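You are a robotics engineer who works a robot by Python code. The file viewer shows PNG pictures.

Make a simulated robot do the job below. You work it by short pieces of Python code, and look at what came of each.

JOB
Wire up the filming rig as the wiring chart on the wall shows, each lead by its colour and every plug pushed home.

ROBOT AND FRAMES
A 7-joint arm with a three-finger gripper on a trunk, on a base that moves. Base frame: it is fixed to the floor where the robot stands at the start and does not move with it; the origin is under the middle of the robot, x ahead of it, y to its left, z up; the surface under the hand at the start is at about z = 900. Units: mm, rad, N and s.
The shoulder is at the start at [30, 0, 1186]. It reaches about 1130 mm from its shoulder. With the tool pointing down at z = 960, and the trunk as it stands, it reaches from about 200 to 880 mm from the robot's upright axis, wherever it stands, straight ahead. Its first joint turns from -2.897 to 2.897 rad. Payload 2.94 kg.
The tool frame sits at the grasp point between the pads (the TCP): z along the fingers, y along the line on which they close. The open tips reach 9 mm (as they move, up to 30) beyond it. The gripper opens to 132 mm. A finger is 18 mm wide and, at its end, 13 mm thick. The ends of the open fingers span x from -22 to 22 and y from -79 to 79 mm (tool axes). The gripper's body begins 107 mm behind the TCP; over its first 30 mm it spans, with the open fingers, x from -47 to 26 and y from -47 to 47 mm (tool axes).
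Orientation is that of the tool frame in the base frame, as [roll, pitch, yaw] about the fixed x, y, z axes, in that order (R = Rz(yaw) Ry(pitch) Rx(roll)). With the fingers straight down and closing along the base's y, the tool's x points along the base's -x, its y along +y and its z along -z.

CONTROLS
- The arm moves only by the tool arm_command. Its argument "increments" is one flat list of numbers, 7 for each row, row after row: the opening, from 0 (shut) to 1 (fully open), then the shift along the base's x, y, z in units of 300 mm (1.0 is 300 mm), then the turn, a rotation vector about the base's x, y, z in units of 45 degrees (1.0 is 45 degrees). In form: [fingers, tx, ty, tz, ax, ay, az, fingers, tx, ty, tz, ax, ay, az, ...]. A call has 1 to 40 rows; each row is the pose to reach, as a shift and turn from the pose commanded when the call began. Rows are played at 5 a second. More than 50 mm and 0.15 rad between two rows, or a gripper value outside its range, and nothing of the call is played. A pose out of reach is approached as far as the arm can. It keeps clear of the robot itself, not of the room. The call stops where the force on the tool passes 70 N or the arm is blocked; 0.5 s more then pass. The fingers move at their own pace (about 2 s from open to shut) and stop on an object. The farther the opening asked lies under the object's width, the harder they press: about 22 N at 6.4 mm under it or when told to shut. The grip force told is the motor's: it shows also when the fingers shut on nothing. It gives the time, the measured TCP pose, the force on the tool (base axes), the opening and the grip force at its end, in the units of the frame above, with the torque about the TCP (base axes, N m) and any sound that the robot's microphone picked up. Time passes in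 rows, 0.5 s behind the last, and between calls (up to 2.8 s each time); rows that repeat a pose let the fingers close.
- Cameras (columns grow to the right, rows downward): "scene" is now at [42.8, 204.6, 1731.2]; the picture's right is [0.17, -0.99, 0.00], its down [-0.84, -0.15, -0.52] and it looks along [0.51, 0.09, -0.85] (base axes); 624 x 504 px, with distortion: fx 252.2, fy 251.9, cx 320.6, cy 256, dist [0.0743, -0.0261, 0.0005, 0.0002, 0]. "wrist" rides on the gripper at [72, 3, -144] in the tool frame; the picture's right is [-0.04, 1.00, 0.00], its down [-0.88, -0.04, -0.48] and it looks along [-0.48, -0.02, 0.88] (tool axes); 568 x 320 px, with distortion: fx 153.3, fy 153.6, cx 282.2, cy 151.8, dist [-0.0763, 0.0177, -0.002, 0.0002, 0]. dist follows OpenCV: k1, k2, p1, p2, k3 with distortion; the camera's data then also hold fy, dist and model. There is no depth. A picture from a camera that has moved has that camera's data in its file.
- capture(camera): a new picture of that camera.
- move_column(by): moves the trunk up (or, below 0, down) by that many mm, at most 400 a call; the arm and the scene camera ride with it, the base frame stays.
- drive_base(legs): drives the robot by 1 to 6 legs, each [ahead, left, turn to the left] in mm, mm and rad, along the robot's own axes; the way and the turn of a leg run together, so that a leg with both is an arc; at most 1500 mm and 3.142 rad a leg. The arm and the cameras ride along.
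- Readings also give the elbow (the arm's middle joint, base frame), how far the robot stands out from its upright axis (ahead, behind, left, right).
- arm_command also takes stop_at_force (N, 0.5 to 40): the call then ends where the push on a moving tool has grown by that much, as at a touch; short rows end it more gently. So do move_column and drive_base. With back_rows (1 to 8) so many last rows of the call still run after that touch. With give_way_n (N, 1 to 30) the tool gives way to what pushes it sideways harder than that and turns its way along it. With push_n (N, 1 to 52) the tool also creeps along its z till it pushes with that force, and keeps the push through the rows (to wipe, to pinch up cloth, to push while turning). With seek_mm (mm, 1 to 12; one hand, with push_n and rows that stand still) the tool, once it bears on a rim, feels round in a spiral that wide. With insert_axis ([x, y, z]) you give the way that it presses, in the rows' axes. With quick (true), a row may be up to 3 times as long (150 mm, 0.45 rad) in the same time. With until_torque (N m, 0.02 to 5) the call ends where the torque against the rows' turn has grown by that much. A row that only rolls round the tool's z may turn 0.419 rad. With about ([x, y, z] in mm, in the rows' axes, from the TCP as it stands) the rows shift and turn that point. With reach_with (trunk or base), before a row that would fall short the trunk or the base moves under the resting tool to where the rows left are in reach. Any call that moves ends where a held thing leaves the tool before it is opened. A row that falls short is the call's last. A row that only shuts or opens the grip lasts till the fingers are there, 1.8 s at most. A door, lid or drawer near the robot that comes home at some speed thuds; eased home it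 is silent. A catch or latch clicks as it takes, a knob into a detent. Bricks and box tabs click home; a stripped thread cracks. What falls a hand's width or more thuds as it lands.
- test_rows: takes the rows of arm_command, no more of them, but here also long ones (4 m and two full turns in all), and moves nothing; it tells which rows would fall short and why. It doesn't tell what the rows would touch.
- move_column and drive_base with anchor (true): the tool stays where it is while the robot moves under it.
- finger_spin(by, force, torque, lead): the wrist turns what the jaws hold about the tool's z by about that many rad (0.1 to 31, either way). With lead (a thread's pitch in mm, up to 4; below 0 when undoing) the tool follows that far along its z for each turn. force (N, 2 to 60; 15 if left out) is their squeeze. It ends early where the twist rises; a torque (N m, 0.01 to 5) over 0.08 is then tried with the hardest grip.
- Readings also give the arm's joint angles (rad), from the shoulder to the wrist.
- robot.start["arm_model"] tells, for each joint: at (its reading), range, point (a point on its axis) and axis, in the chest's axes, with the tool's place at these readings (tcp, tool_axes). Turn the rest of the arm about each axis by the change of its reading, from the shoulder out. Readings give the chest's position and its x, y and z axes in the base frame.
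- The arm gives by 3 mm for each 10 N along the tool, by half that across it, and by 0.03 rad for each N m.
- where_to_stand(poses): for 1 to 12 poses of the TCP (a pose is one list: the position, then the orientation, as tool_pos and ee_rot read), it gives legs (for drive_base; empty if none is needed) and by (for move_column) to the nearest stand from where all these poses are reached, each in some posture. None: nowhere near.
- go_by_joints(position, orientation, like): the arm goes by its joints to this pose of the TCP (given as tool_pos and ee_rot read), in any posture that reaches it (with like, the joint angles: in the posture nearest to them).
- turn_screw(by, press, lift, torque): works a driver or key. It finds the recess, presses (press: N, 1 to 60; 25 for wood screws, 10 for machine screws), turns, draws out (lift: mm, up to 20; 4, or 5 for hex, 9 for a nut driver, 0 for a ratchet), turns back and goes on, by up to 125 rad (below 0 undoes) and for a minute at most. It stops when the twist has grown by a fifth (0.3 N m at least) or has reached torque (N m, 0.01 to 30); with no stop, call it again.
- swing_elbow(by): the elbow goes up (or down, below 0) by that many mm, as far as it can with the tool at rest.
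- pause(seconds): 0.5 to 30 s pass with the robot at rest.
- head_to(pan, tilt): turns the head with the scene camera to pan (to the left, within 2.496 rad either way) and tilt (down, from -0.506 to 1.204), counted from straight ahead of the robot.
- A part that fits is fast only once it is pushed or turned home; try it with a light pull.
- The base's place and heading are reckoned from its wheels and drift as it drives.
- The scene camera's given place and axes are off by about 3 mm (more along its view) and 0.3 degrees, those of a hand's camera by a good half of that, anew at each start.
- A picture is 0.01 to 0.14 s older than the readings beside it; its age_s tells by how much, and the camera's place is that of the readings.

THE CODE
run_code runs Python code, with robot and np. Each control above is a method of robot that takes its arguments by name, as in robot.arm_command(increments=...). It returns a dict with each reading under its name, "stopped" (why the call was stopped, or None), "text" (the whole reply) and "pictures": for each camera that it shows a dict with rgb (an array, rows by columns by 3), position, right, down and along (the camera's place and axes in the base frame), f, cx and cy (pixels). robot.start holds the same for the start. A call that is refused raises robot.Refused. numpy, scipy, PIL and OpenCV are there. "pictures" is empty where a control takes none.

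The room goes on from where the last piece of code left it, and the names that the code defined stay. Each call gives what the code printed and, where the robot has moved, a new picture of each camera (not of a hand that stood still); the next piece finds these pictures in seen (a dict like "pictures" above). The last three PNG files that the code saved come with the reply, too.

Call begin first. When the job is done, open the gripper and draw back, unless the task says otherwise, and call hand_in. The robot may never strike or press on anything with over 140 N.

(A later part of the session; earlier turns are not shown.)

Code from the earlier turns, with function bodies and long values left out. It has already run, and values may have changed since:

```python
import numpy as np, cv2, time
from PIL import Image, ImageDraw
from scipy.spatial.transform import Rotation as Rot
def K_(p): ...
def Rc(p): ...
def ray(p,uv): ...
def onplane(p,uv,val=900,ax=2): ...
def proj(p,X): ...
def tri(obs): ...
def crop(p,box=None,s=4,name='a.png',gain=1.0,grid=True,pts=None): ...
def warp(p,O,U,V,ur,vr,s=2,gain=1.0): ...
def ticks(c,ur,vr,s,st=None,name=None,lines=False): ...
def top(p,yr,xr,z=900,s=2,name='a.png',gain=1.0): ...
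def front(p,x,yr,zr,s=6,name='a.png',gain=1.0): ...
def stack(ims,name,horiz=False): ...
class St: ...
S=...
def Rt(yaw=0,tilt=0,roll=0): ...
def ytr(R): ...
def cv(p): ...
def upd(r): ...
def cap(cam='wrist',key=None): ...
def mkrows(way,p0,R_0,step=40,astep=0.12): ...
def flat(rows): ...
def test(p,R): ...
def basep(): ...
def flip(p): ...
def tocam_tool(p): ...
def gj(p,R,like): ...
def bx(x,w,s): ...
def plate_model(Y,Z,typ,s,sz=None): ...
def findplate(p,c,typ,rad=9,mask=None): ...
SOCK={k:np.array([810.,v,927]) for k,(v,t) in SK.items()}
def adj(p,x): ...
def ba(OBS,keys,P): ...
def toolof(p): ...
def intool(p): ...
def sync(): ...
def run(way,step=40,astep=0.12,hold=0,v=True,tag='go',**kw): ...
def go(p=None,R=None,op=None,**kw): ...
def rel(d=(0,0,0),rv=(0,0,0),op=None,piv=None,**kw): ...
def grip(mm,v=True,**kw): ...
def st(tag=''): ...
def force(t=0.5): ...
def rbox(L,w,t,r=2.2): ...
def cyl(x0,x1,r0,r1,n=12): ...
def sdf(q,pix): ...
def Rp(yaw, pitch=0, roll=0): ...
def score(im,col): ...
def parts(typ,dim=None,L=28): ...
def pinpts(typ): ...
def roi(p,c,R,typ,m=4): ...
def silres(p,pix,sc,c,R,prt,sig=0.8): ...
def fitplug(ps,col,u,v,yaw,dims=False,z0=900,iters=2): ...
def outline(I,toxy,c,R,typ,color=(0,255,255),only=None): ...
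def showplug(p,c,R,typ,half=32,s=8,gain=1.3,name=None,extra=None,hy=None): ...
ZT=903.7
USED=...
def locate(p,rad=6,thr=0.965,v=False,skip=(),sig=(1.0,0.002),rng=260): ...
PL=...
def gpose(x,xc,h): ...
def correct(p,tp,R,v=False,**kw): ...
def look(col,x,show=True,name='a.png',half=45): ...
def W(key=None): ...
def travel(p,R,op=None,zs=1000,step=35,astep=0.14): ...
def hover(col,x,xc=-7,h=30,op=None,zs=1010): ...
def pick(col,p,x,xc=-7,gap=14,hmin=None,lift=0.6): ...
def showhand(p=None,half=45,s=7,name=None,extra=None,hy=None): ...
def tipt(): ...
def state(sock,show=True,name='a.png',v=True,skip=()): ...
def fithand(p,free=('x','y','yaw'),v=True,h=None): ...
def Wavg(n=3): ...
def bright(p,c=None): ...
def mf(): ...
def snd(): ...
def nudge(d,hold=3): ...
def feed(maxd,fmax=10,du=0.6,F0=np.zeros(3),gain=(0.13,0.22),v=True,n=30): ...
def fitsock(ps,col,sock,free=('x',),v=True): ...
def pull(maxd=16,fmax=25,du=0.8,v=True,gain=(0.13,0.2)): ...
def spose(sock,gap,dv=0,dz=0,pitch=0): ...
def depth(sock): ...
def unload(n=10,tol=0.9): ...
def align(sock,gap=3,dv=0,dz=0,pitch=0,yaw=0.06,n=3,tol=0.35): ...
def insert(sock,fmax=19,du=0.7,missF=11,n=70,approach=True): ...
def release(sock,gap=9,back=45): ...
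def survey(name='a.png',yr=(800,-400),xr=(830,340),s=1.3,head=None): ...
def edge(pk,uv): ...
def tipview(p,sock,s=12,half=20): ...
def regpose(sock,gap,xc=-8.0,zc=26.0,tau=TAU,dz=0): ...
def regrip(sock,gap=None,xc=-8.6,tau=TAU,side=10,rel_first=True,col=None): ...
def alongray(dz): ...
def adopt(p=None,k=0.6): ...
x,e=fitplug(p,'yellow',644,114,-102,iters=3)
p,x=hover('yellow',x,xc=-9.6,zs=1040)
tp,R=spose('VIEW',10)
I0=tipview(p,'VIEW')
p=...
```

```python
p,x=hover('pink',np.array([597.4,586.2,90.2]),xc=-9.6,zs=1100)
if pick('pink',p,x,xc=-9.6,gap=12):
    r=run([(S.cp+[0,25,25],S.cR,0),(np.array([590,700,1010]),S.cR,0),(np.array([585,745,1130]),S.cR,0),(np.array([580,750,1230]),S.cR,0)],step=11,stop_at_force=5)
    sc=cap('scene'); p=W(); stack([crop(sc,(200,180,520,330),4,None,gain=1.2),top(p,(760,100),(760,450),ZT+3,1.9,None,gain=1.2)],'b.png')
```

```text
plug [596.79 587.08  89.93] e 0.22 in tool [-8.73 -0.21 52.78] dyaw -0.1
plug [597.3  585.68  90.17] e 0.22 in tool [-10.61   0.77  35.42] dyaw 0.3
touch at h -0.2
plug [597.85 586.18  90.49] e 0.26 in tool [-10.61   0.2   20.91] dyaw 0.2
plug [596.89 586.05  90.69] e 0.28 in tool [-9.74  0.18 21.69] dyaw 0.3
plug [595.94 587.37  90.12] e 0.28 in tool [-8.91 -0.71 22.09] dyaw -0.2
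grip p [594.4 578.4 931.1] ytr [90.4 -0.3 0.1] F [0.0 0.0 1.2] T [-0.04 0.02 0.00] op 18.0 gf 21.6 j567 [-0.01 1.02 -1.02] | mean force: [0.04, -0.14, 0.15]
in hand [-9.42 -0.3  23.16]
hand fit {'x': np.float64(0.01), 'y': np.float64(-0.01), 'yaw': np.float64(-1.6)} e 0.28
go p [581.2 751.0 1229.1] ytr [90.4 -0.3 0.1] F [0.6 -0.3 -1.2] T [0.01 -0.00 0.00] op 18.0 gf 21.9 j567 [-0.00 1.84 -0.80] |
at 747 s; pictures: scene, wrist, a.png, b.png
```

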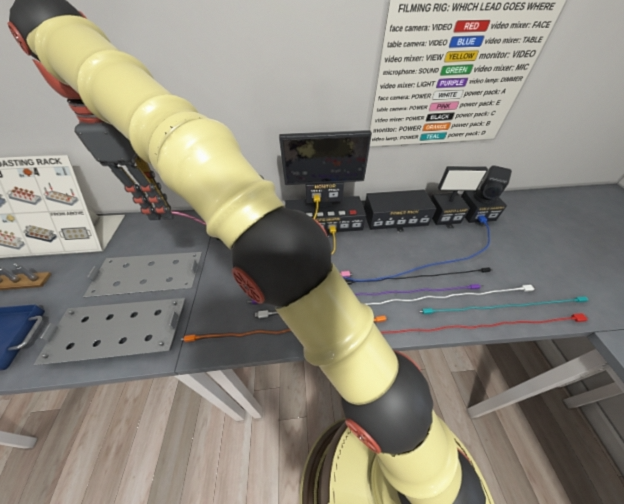

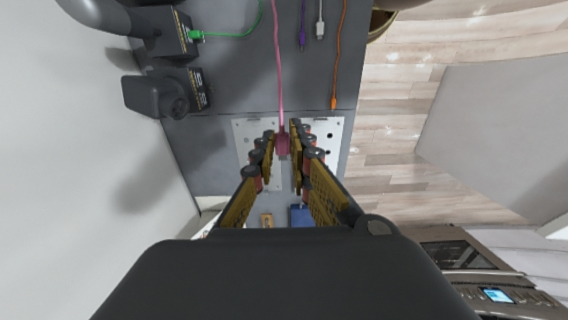

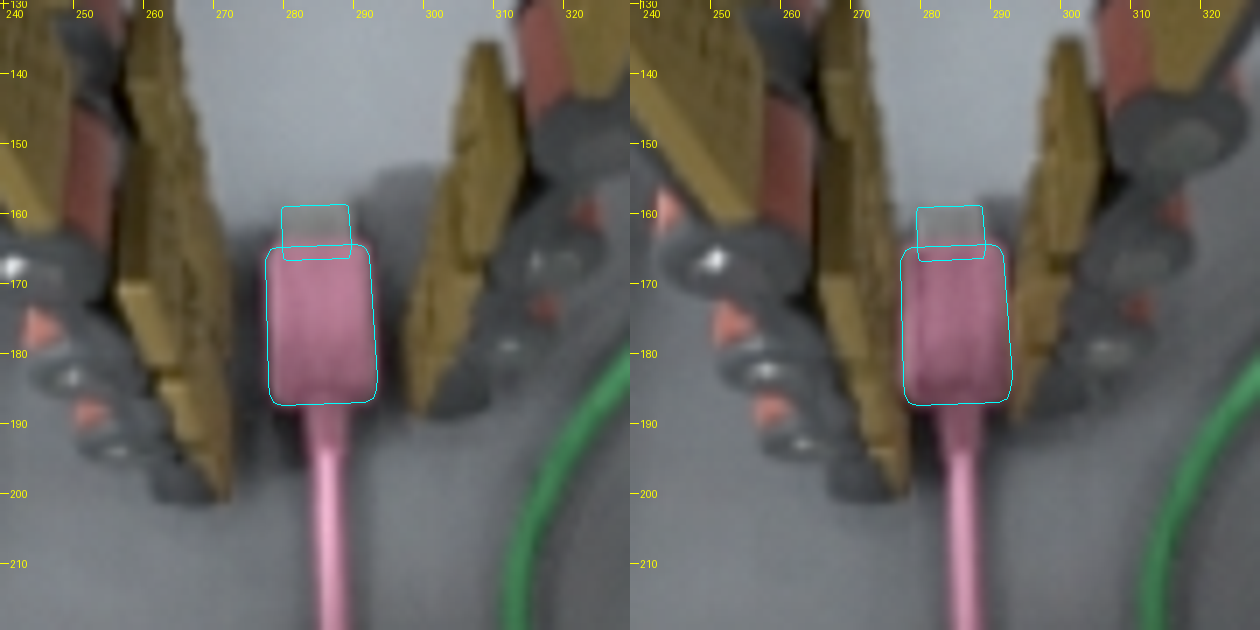

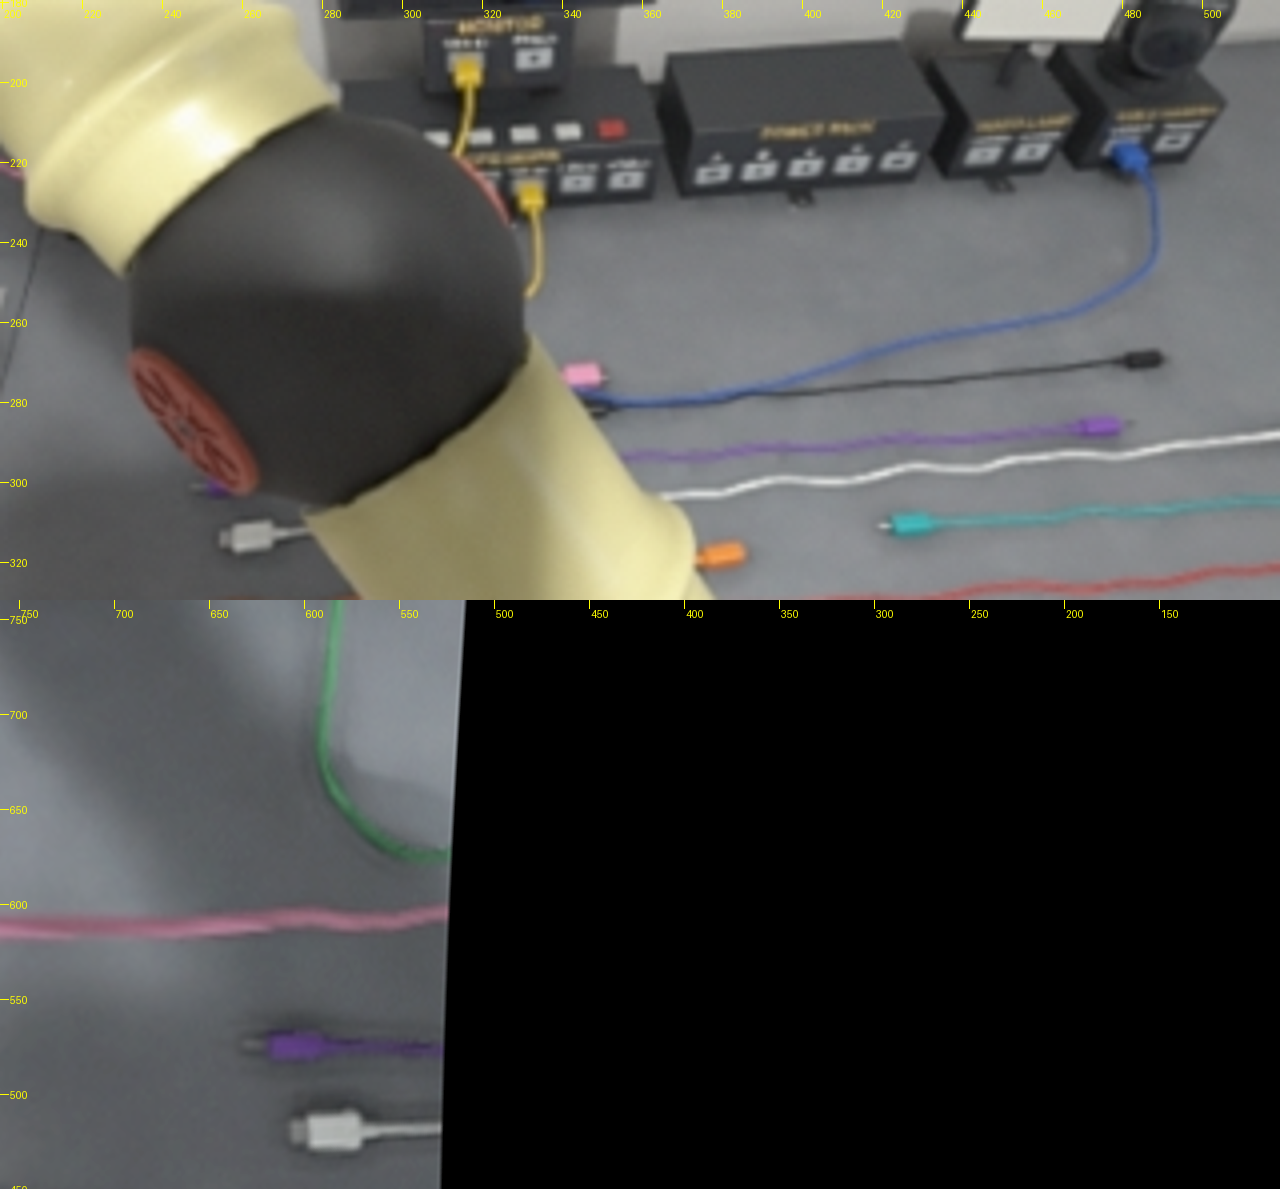

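```python
upd(robot.move_column(by=150,stop_at_force=5)); st(); sync()
sc=cap('scene'); p=W(); stack([crop(sc,(180,170,500,340),4,None,gain=1.2),crop(p,(200,150,400,320),3,None,gain=1.2)],'b.png')
```

```text
p [581.6 749.5 1379.4] ytr [90.4 -0.3 0.1] F [-0.9 -0.0 -0.8] T [0.02 0.02 0.01] op 18.0 gf 21.5 j567 [-0.00 1.84 -0.80] |
at 757 s; pictures: scene, wrist, b.png
```

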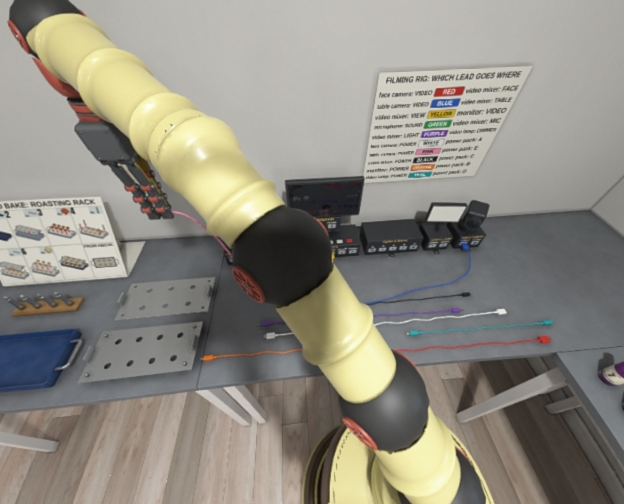

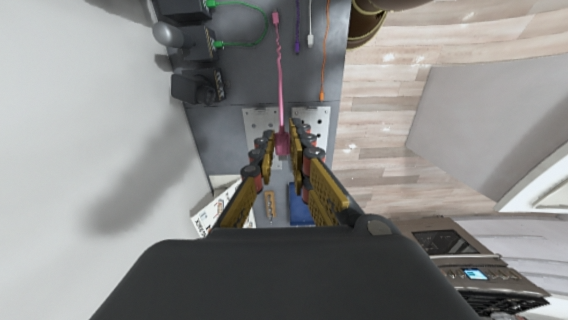

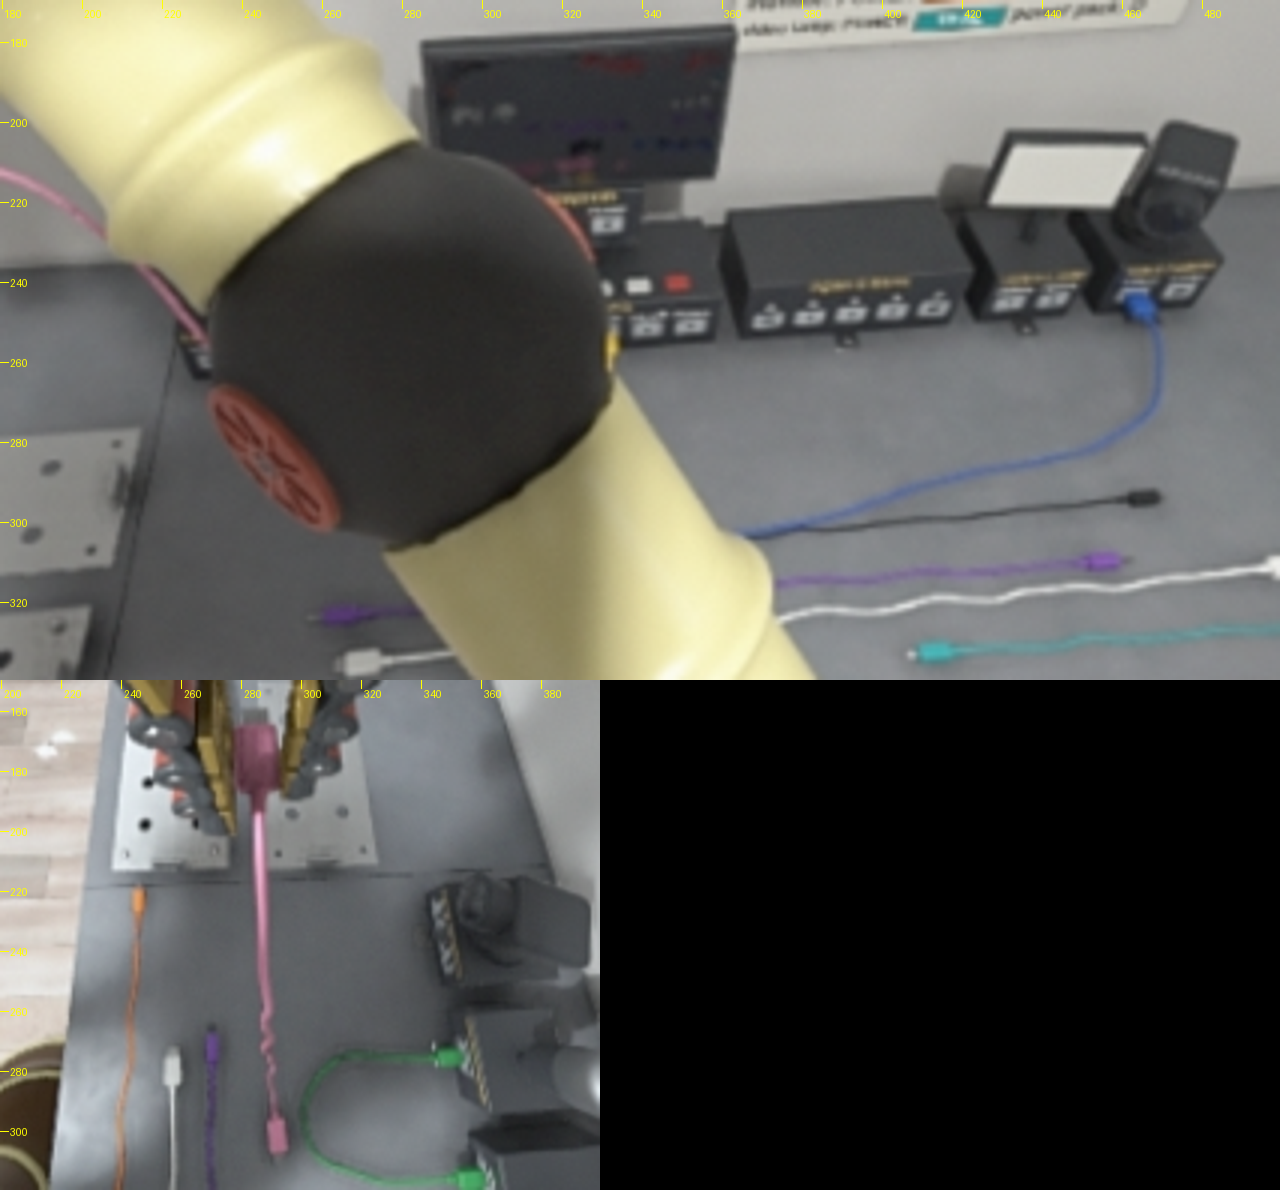

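```python
go([585,640,1385],step=12,v=False)
upd(robot.move_column(by=135,stop_at_force=5)); st(); sync(); print(S.r['trunk travel left (down, up)'])
print(test([640,200,1520],Rt(-80)))
run([(np.array([590,500,1520]),Rt(40),0),(np.array([630,300,1520]),Rt(-30),0),(np.array([665,190,1520]),Rt(-80),0)],step=14,astep=0.09)
robot.pause(seconds=6)
sc=cap('scene'); p=W(); stack([crop(sc,(250,120,520,380),3,None,gain=1.2),crop(p,(200,120,400,320),3.9,None,gain=1.2)],'b.png',True)
```

```text
p [584.6 641.9 1519.7] ytr [90.3 -0.3 0.3] F [-0.8 0.4 0.3] T [0.01 -0.01 0.01] op 18.0 gf 21.9 j567 [-0.00 1.71 -0.93] | 
[-365.0, 175.0]
every row is in reach
go p [664.3 188.3 1520.4] ytr [-80.1 0.1 0.0] F [0.1 0.9 0.1] T [0.02 0.05 -0.01] op 18.3 gf 21.6 j567 [-0.00 1.65 1.26] |
at 786 s; pictures: scene, wrist, b.png
```

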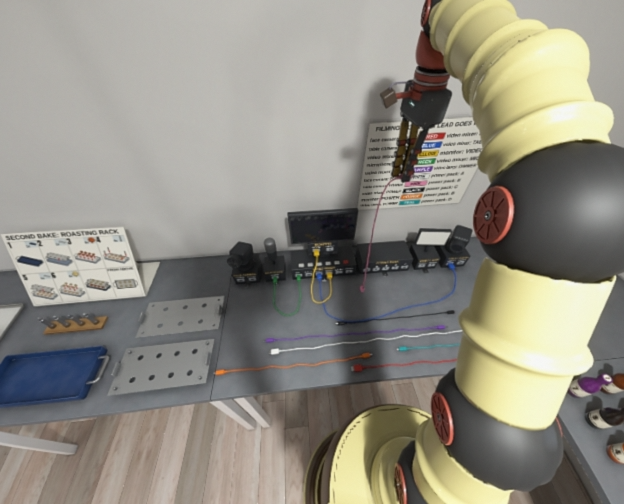

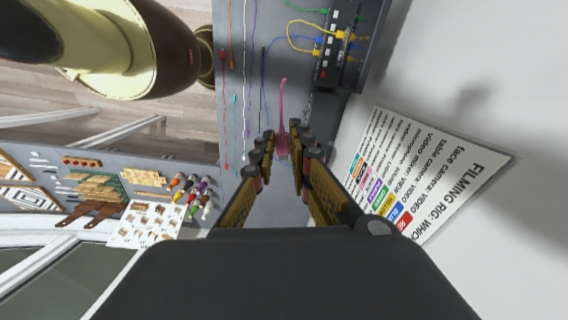

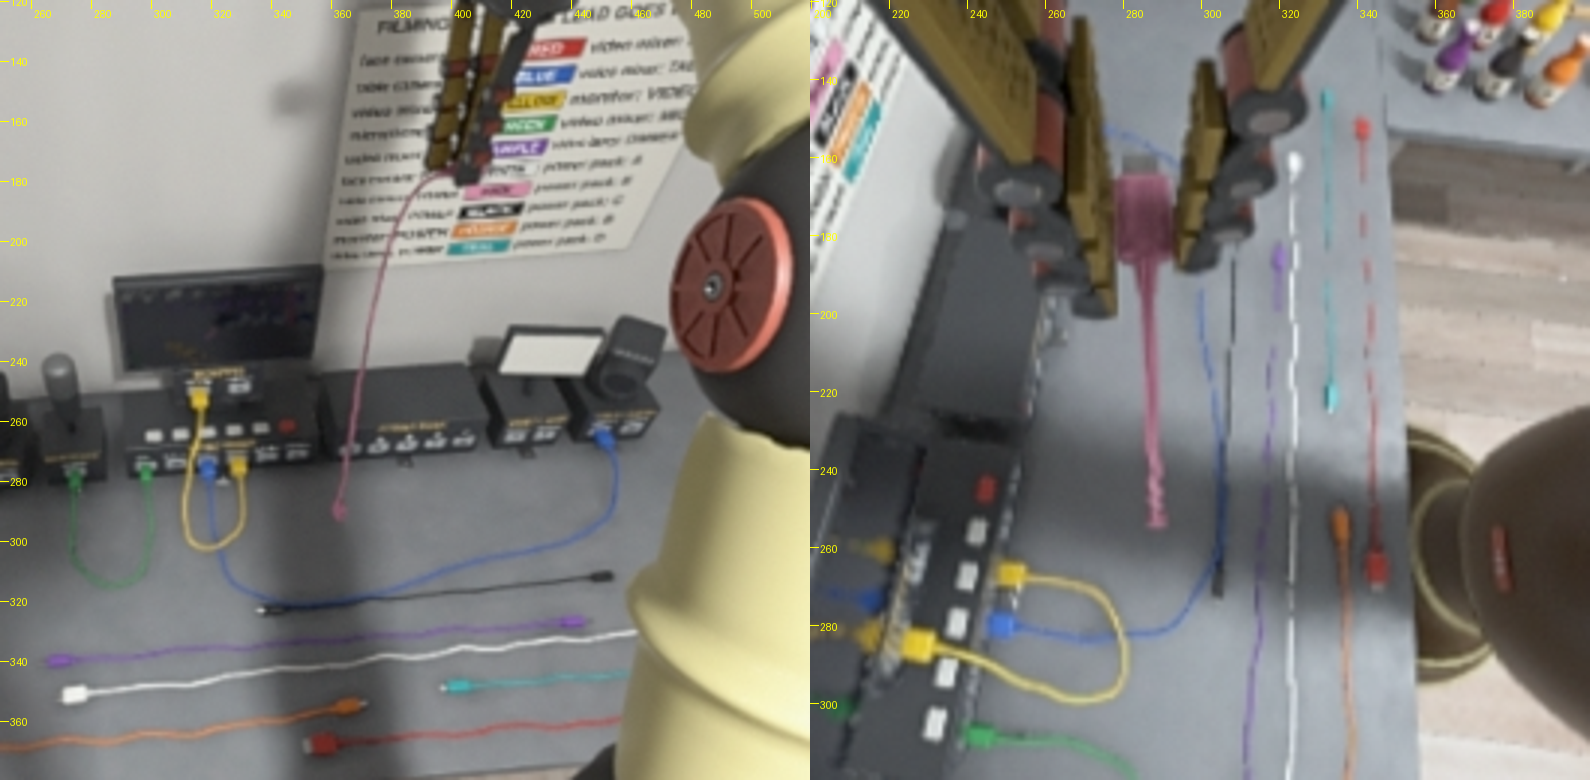

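```python
run([(np.array([690,195,1475]),Rt(-88),0),(np.array([692,160,1430]),Rt(-88),0),(np.array([695,20,1280]),Rt(-88),0),(np.array([695,-100,1150]),Rt(-80),0)],step=12)
upd(robot.move_column(by=-285,anchor=True)); st(); sync(); print(S.r['trunk travel left (down, up)'])
tp,R=spose('E',10)
run([(np.array([700,-110,1060]),Rt(-45),0),(np.array([725,-30,1010]),Rt(-5),0),(tp+[-12,0,15],R,0),(tp,R,0)],step=12,astep=0.1)
align('E',3)
p=state('E',show=False); fithand(p); sc=cap('scene'); stack([tipview(p,'E'),crop(sc,(290,180,520,320),4,None,gain=1.2)],'b.png',True)
```

```text
Traceback (most recent call last):
  File "code62", line 2, in <module>
    run([(np.array([690,195,1475]),Rt(-88),0),(np.array([692,160,1430]),Rt(-88),0),(np.array([695,20,1280]),Rt(-88),0),(np.array([695,-100,1150]),Rt(-80),0)],step=12)
    ~~~^^^^^^^^^^^^^^^^^^^^^^^^^^^^^^^^^^^^^^^^^^^^^^^^^^^^^^^^^^^^^^^^^^^^^^^^^^^^^^^^^^^^^^^^^^^^^^^^^^^^^^^^^^^^^^^^^^^^^^^^^^^^^^^^^^^^^^^^^^^^^^^^^^^^^^^^^^^^^^^
AssertionError: 43
at 786 s; pictures: none, as the robot has not moved
```

```python
lib14=r'''
def path(way,step=15,astep=0.1,**kw):
    way=[(np.asarray(p,float),R,S.op) for p,R in way]
    while way:
        n=len(way)
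        while n>1 and len(mkrows(way[:n],S.cp,S.cR,step,astep))>40: n-=1
        if len(mkrows(way[:n],S.cp,S.cR,step,astep))>40:
            p,R,o=way[0]; way.insert(0,((p+S.cp)/2,Rot.from_matrix([R,S.cR]).mean().as_matrix(),o)); continue
        r=run(way[:n],step=step,astep=astep,v=False,**kw); way=way[n:]
        if r['odd']: st('PATH STOPPED'); return False
    return True
'''
open('lib14.py','w').write(lib14); exec(lib14)
ok=path([([690,195,1475],Rt(-88)),([692,160,1430],Rt(-88)),([695,20,1280],Rt(-88)),([695,-100,1150],Rt(-80))],step=12)
upd(robot.move_column(by=-285,anchor=True)); st(); sync(); print(S.r['trunk travel left (down, up)'])
tp,R=spose('E',10)
if ok and path([([700,-110,1060],Rt(-45)),([725,-30,1010],Rt(-5)),(tp+[-12,0,15],R),(tp,R)],step=12):
    align('E',3)
p=state('E',show=False); fithand(p); sc=cap('scene'); stack([tipview(p,'E'),crop(sc,(290,180,520,320),4,None,gain=1.2)],'b.png',True)
```

```text
p [693.4 -99.5 1150.1] ytr [-80.2 0.2 -0.1] F [-0.8 -0.1 -0.1] T [0.02 0.03 0.00] op 18.2 gf 22.2 j567 [-0.00 1.63 0.85] | 
[-80.0, 460.0]
aligned [-3.21 -0.29  0.31] [-0.07  0.21 -0.23]
loc ['POWER', 'A', 'B', 'C', 'dim', 'lampP'] shift [-0.4 -0.9 -0.8] [-0.03  0.05 -0.11] rms 0.04
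tip-socket [-3.21 -0.29  0.3 ] yaw/pitch/roll [-0.07  0.21 -0.23]
hand fit {'x': np.float64(0.46), 'y': np.float64(-0.35), 'yaw': np.float64(-2.5)} e 0.29
at 813 s; pictures: scene, wrist, b.png
```

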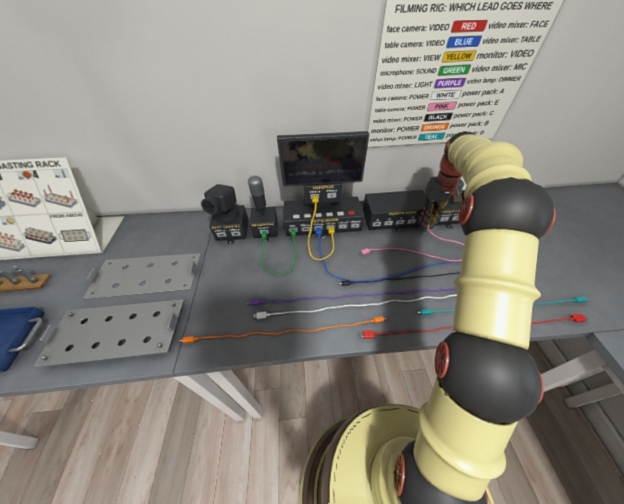

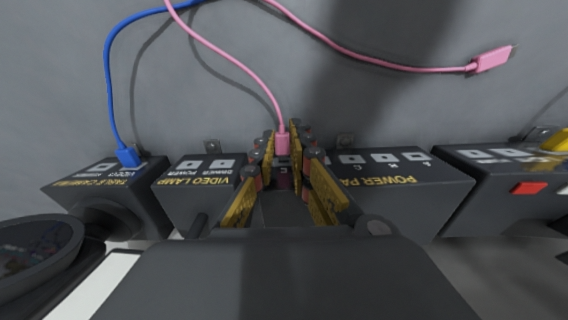

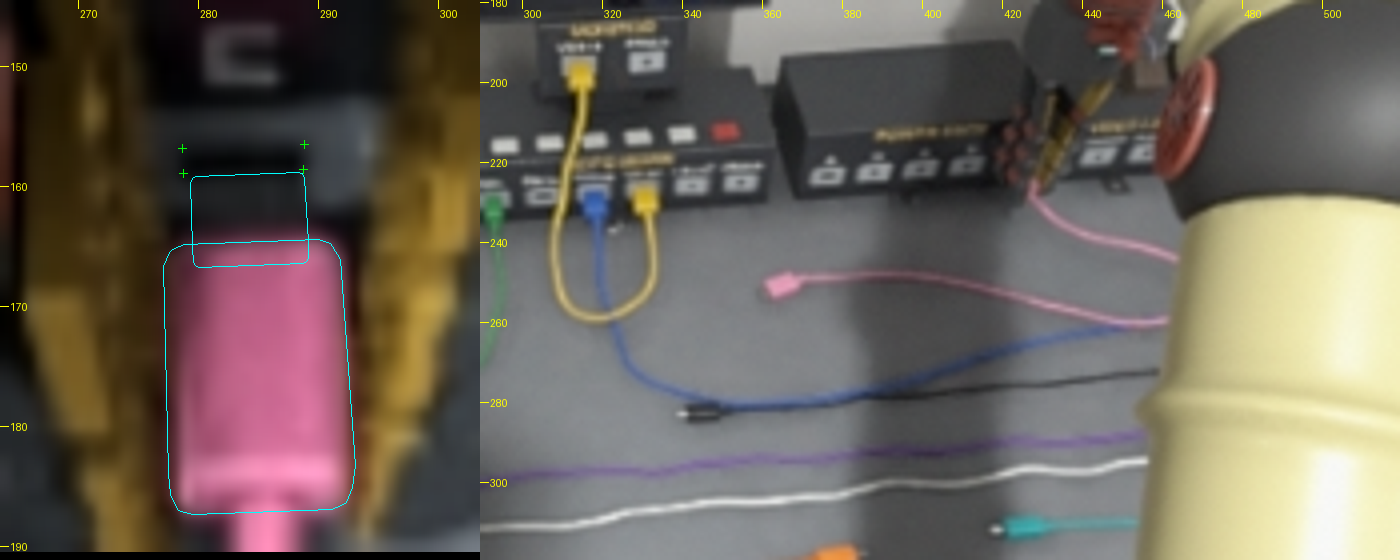

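```python
adopt(p,k=0.5); align('E',3)
tip=insert('E',fmax=16,missF=9)
p=state('E',name='a.png'); fithand(p)
```

```text
adopt [-0.17 -1.11]
aligned [-2.94 -0.38 -0.37] [ 0.2  -0.12 -0.22]
contact [-0.67 -0.21  0.14] [-0.03 -0.01 -0.24]
go p [776.8 -7.1 956.3] ytr [1.3 -0.3 -0.1] F [-9.3 1.3 -0.8] T [0.04 0.27 0.04] op 18.2 gf 21.9 j567 [-0.00 1.29 -0.40] | mean force: [-9.08, -1.93, -0.07] ; heard: snap
0.4:(-2 -0 0) 1.1:(-2 -0 0) 1.6:(-4 0 1) 2.8:(-7 1 0) 3.5:(-10 1 1) 3.8:(-10 1 1) 3.9:(-10 1 -0) 4.1:(-11 -1 -1) 6.2:(-11 0 -0) 6.8:(-9 1 -0)SND 7.7:(-9 -1 -1) 8.2:(-10 0 0) 8.2:(-13 1 1) 8.2:(-14 1 1) 8.2:(-14 1 -0) 8.2:(-16 1 -1) 
end [ 8.19 -0.03  0.12] [ 0.18 -0.55 -0.07] F [-16.24   1.34  -0.76] T [-0.01  0.15  0.04] ['heard: snap']
loc ['POWER', 'A', 'dim', 'lampP'] shift [-0.2 -0.6  0.6] [ 0.01 -0.02 -0.03] rms 0.06
tip-socket [ 8.19 -0.02  0.12] yaw/pitch/roll [ 0.18 -0.55 -0.07]
hand fit {'x': np.float64(-0.01), 'y': np.float64(-0.11), 'yaw': np.float64(-0.66)} e 0.29
at 839 s; pictures: scene, wrist, a.png
```

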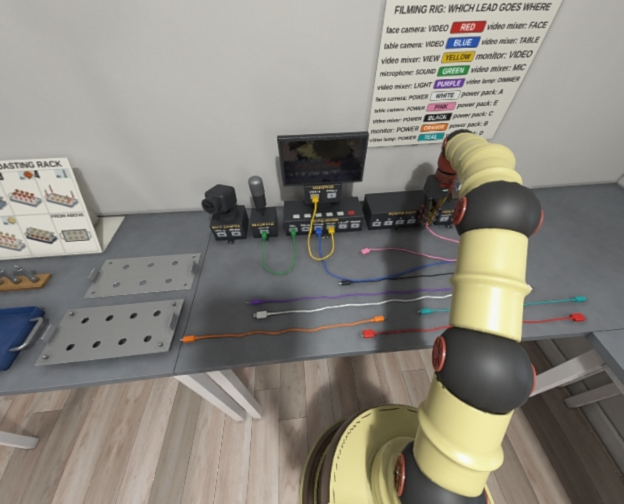

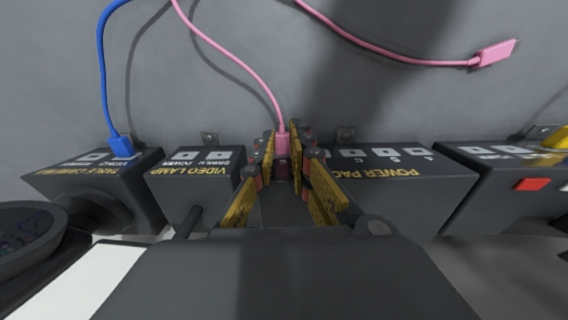

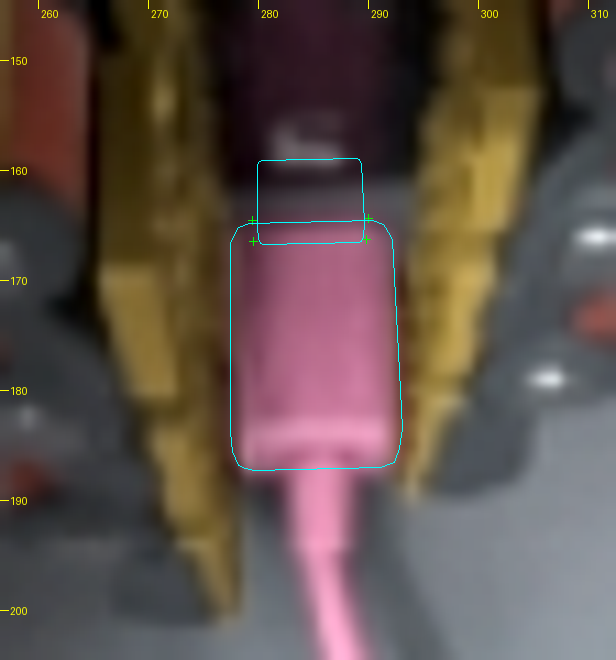

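```python
def pull(maxd=13,fmax=25,du=0.9,gain=(0.13,0.2)):
    u0=S.cp[0]; F=force(); pk=0; heard=[]
    while u0-S.cp[0]<maxd:
        lat=np.clip([F[1]*gain[0],F[2]*gain[1]],-.6,.6)*(np.abs(F[1:])>0.7)
        F=nudge([-du,lat[0],lat[1]]); heard+=snd(); pk=max(pk,F[0])
        if F[0]>fmax or S.r['stopped']: break
    print('peak %.1f'%pk,'end',F,heard); return abs(F[0])<2
if regrip('E',gap=1.0,xc=-8.2):
    I1=S.I
    if pull():
        USED.discard('E'); tp,R=spose('tcP',22,pitch=1.5); Rk=S.cR.copy()
        if path([(S.cp+[-25,0,15],Rk),([700,-60,1030],Rk),([690,-268,1030],R),(tp+[-25,0,15],R)],step=15) and path([(tp,R)],step=5,stop_at_force=5):
            align('tcP',3,pitch=1.5)
    p=state('tcP',name=None); fithand(p); stack([I1,S.I],'a.png',True)
```

```text
pink E {'x': -2.49, 'y': 0.24, 'yaw': 1.34} e 0.28
gap used 1.0
grip p [766.9 -5.1 950.7] ytr [0.4 32.1 -0.3] F [-0.2 0.9 0.1] T [-0.02 0.02 0.00] op 18.0 gf 22.0 j567 [0.49 0.54 -0.85] | mean force: [-0.16, 0.03, -0.12]
in hand [-9.06 -0.95 25.25] F [ 0.21  0.01 -0.06]
hand fit {'x': np.float64(0.71), 'y': np.float64(0.18), 'yaw': np.float64(-1.91)} e 0.28
go p [758.7 -5.8 949.5] ytr [0.4 32.0 -0.3] F [-0.3 0.6 0.6] T [0.00 0.04 0.02] op 18.0 gf 21.7 j567 [0.50 0.54 -0.86] | mean force: [3.59, 1.98, 0.46] ; heard: pop
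peak 9.2 end [-0.26  0.21  0.12] ['heard: pop']
aligned [-3.27  0.22 -0.29] [0.09 1.1  0.37]
loc ['E', 'dim', 'lampP'] shift [-0.2  0.2 -1.2] [-0.04  0.05 -0.01] rms 0.04
tip-socket [-3.27  0.22 -0.29] yaw/pitch/roll [0.09 1.1  0.37]
hand fit {'x': np.float64(0.71), 'y': np.float64(0.36), 'yaw': np.float64(-1.23)} e 0.23
at 884 s; pictures: scene, wrist, a.png
```

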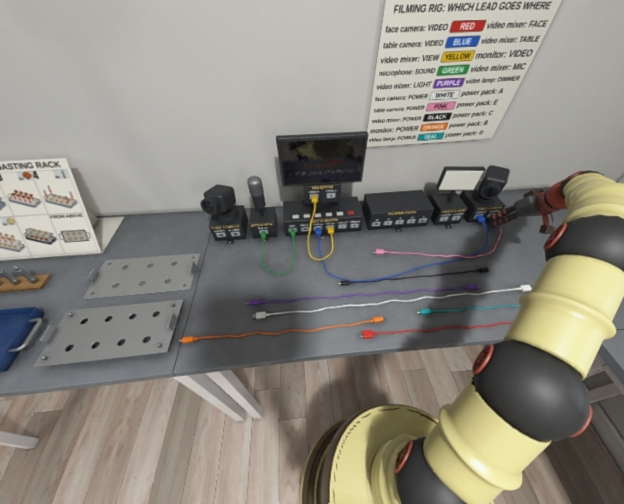

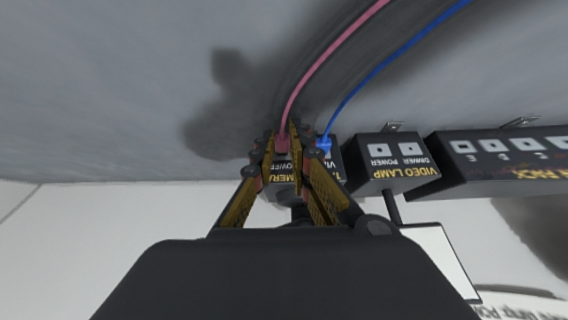

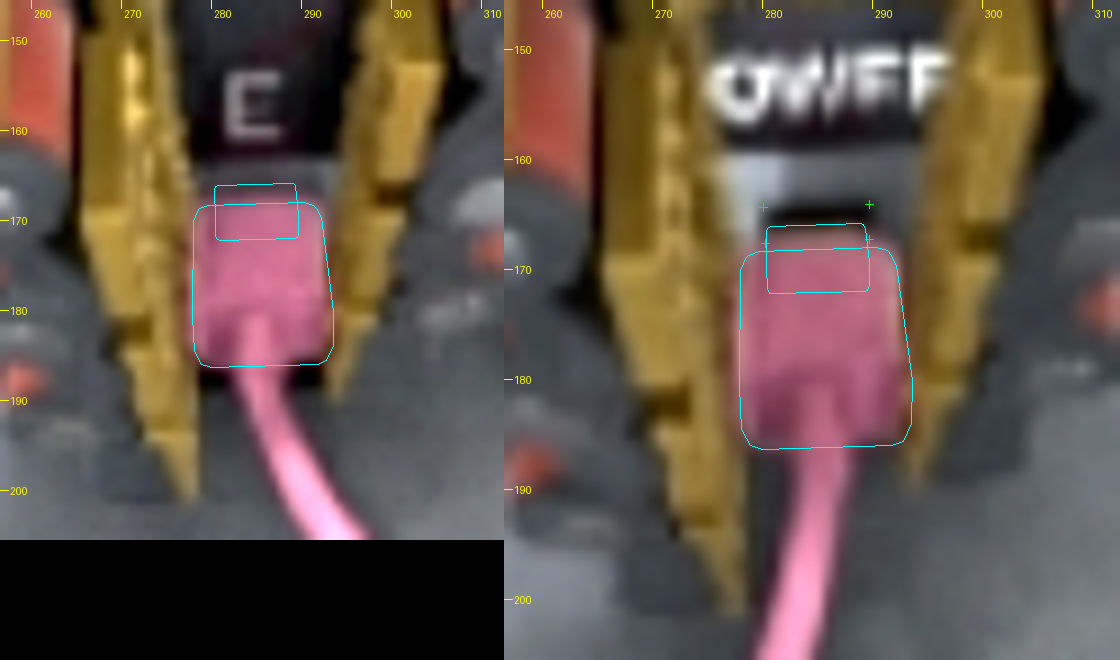

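```python
tip=insert('tcP',fmax=17,missF=9)
if S.heard:
    release('tcP',back=50); I1=S.I
    path([([670,-230,1060],Rt(0,20)),([680,60,1070],Rt(0,0))],step=25); grip(132,v=False)
    p=W('o8'); stack([top(p,(400,-300),(830,480),ZT+5,1.7,None,gain=1.2),I1],'a.png',True)
```

```text
contact [-0.83 -0.38 -0.3 ] [-0.33  0.23  0.81]
go p [766.9 -267.8 951.2] ytr [0.4 31.2 0.3] F [-9.3 -0.7 -0.8] T [-0.03 0.21 -0.04] op 18.0 gf 22.3 j567 [0.49 0.90 -1.03] | mean force: [-8.28, -3.78, -0.87] ; heard: snap
0.2:(-1 -0 -1) 1.2:(-4 0 -1) 2.0:(-6 0 -0) 2.0:(-7 1 1) 4.0:(-9 1 1) 3.8:(-10 2 1) 4.3:(-12 1 1) 4.4:(-11 -0 -0) 4.6:(-12 0 1) 7.5:(-9 -1 -1)SND 8.3:(-10 -1 -1) 8.1:(-13 1 -1) 8.1:(-14 0 -0) 8.2:(-14 1 0) 8.2:(-17 2 -0) 8.2:(-20 2 0) 
end [ 8.24 -0.34 -0.22] [0.26 0.45 0.53] F [-19.52   1.56   0.5 ] T [0.01 0.25 0.03] ['heard: snap']
unloaded [-0.21 -0.32  0.54] [ 8.65  0.04 -0.56]
pink tcP {'x': -2.24, 'y': -0.08, 'yaw': -1.05} e 0.28
at 926 s; pictures: scene, wrist, a.png
```

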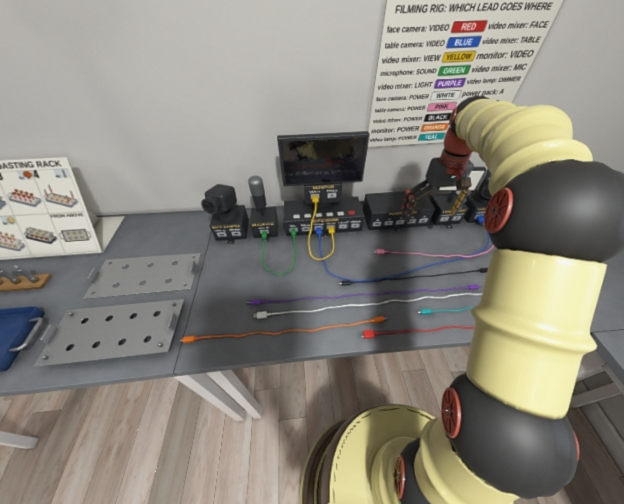

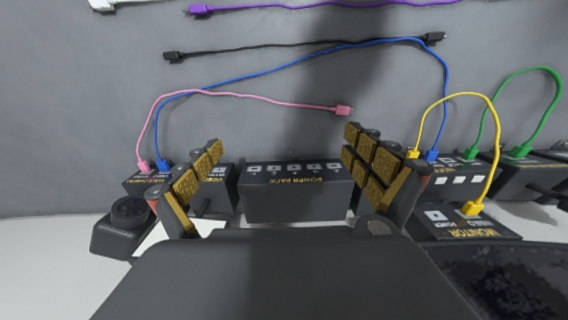

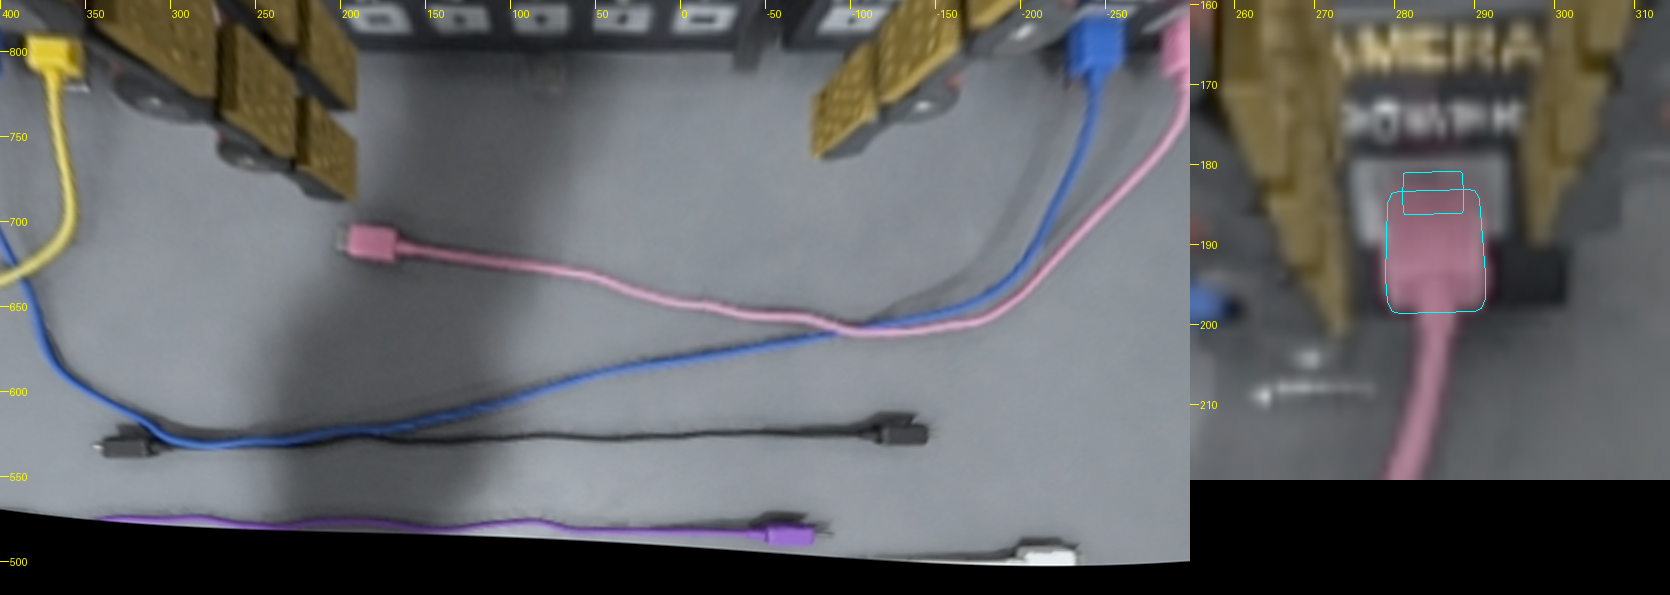

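```python
def finish(sock,fmax=17,du=0.7,back=50,k=0.4,**kw):
    adopt(k=k); align(sock,3,**kw)
    p=state(sock,show=False,v=False); fithand(p); I0=tipview(p,sock,s=10)
    tip=insert(sock,fmax=fmax,missF=9,du=du)
    if S.heard and any('snap' in h for h in S.heard):
        release(sock,back=back); stack([I0,S.I],'b.png',True); return True
    p=state(sock,show=False,v=False); stack([I0,tipview(p,sock,s=10)],'b.png',True)
x,e=fitplug(p,'pink',687,181,84,iters=3); print(x,e)
p,x=hover('pink',x,xc=-9.8,zs=1040)
if pick('pink',p,x,xc=-9.8,gap=12):
    tp,R=spose('E',10)
    if path([(S.cp+[0,-5,35],S.cR),([710,70,990],Rt(45)),([730,0,980],Rt(5)),(tp+[-10,0,8],R),(tp,R)],step=14):
        finish('E')
```

```text
[686.66 179.64  82.32] 0.2695909359941259
plug [686.92 182.32  81.76] e 0.25 in tool [-12.7    3.15  51.46] dyaw -0.2
plug [686.45 181.22  82.81] e 0.25 in tool [-8.42 -0.51 32.5 ] dyaw 0.8
touch at h -0.2
plug [685.87 181.67  81.91] e 0.29 in tool [-9.89 -1.6  21.3 ] dyaw -1.0
plug [686.84 182.13  82.34] e 0.26 in tool [-9.72 -0.48 21.74] dyaw -0.6
grip p [683.2 172.9 930.5] ytr [83.0 0.5 0.3] F [0.8 -0.4 0.0] T [0.01 -0.01 -0.02] op 17.9 gf 21.9 j567 [0.01 1.03 -1.61] | mean force: [-0.02, -0.14, -0.04]
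in hand [-10.27  -0.3   22.9 ]
hand fit {'x': np.float64(-0.36), 'y': np.float64(-0.07), 'yaw': np.float64(-1.59)} e 0.28
adopt [-0.11 -0.69]
aligned [-3.48 -0.15 -0.  ] [-0.19 -0.2   0.04]
tip-socket [-3.48 -0.14  0.  ] yaw/pitch/roll [-0.2  -0.2   0.04]
hand fit {'x': np.float64(-0.21), 'y': np.float64(-0.25), 'yaw': np.float64(-1.89)} e 0.28
contact [-0.34 -0.21  0.81] [-0.65 -0.41  1.91]
go p [777.3 -6.8 958.0] ytr [0.6 -0.7 0.1] F [-8.5 0.2 0.0] T [-0.01 0.18 0.04] op 17.9 gf 22.0 j567 [0.00 1.29 -0.39] | mean force: [-8.67, -2.68, 0.23] ; heard: snap
0.8:(-1 -2 0) 1.3:(-3 1 2) 1.8:(-4 -0 0) 2.7:(-5 0 -0) 3.4:(-8 1 1) 3.8:(-10 1 0) 4.4:(-11 1 0) 6.7:(-9 -1 1) 7.2:(-9 0 0)SND 7.2:(-9 0 0) 8.5:(-9 0 -1) 8.5:(-11 -2 1) 8.5:(-13 0 1) 8.5:(-13 0 0) 8.5:(-16 1 2) 8.6:(-20 -0 1) 
end [8.56 0.08 0.74] [-0.27 -1.09  0.29] F [-19.68  -0.26   0.89] T [ 0.    0.34 -0.01] ['heard: snap']
unloaded [-2.05  1.19 -0.55] [8.53 0.12 0.86]
pink E {'x': -0.71, 'y': 0.99, 'yaw': 1.19} e 0.22
at 983 s; pictures: scene, wrist, a.png, b.png
```

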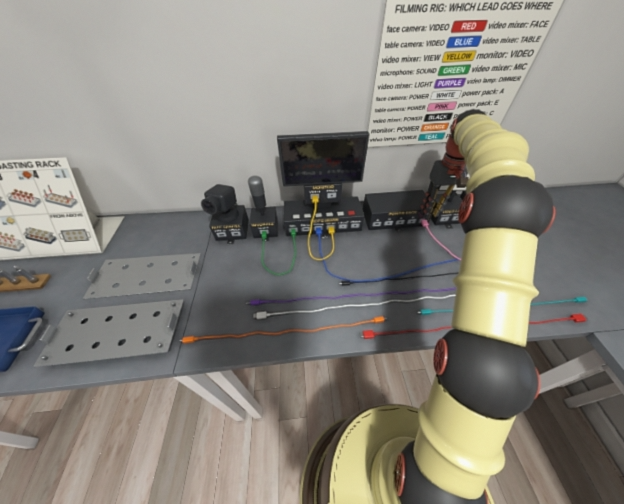

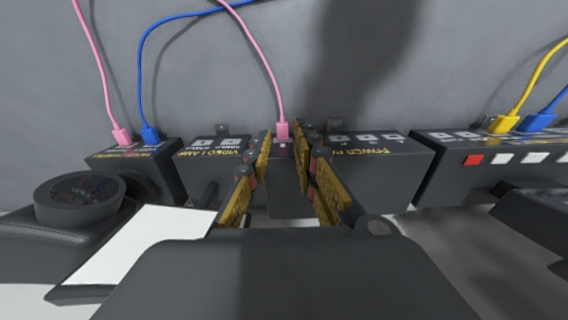

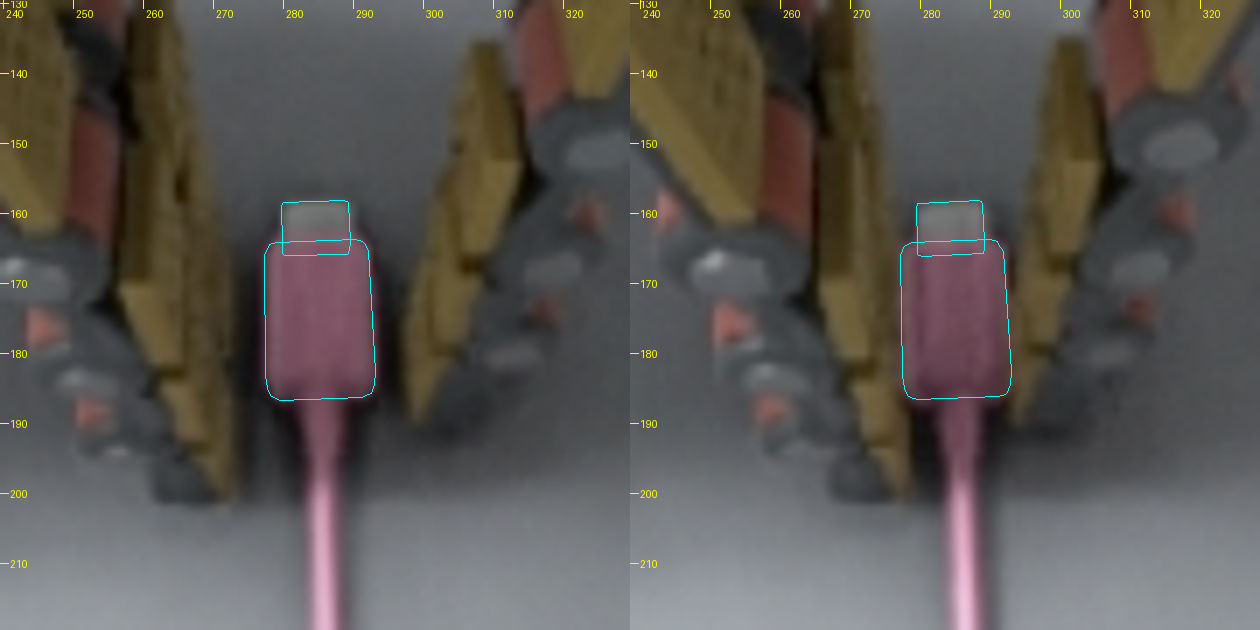

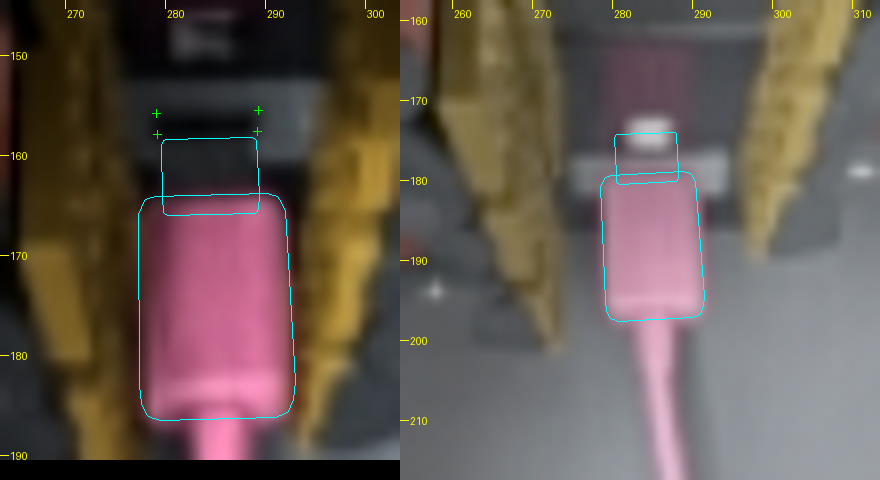

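```python
TIT={'fc':(711,968.5,52,'v690'),'mi':(586,968.5,42,'v600'),'mx':(366,968.5,54,'m1'),'pp':(81,978,54,'v100'),'vl':(-110.5,968.5,46,'v-50'),'tc':(-232,968.5,40,'v-180')}
LAB={'fcV':'v690','fcP':'v690','mic':'v600','MIC':'v490','FACE':'v490','TABLE':'m1','VIEW':'m1','LIGHT':'v250','POWER':'v250','A':'v100','B':'v100','C':'v100','Dd':'v100','E':'v-50','dim':'v-50','lampP':'v-50','tcV':'v-180','tcP':'v-50','monV':'m1','monP':'m1'}
LM={}
def lum(c): return c.astype(np.float32)[...,:2].mean(-1)
def addlm(n,c,hw,hh,pk):
    T=lum(warp(PL[pk],[c[0],0,0],[0,1,0],[0,0,1],(c[1]+hw,c[1]-hw),(c[2]+hh,c[2]-hh),2.)); LM[n]=(np.array(c,float),hw,hh,T)
for n,(v,z,hw,pk) in TIT.items(): addlm('t_'+n,[802.0-0.0011*(v-200),v,z],hw,8,pk)
addlm('t_mon',[851.8,366,1073.5],38,7,'m1')
for n,pk in LAB.items(): addlm('l_'+n,SOCK[n]+[0,0,17],21,11,pk)
ims=[Image.fromarray(np.clip(T*1.3,0,255).astype(np.uint8)).resize((T.shape[1]*2,T.shape[0]*2)).convert('RGB') for _,_,_,T in LM.values()]
stack([stack(ims[:4],None,True),stack(ims[4:7],None,True),stack(ims[7:17],None,True),stack(ims[17:],None,True)],'b.png')
travel([640,120,1120],Rt(0,0),132,zs=1060)
p=W('o9'); top(p,(660,-420),(830,430),ZT+5,1.5,'a.png',gain=1.2)
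```

```text
at 986 s; pictures: scene, wrist, b.png, a.png
```

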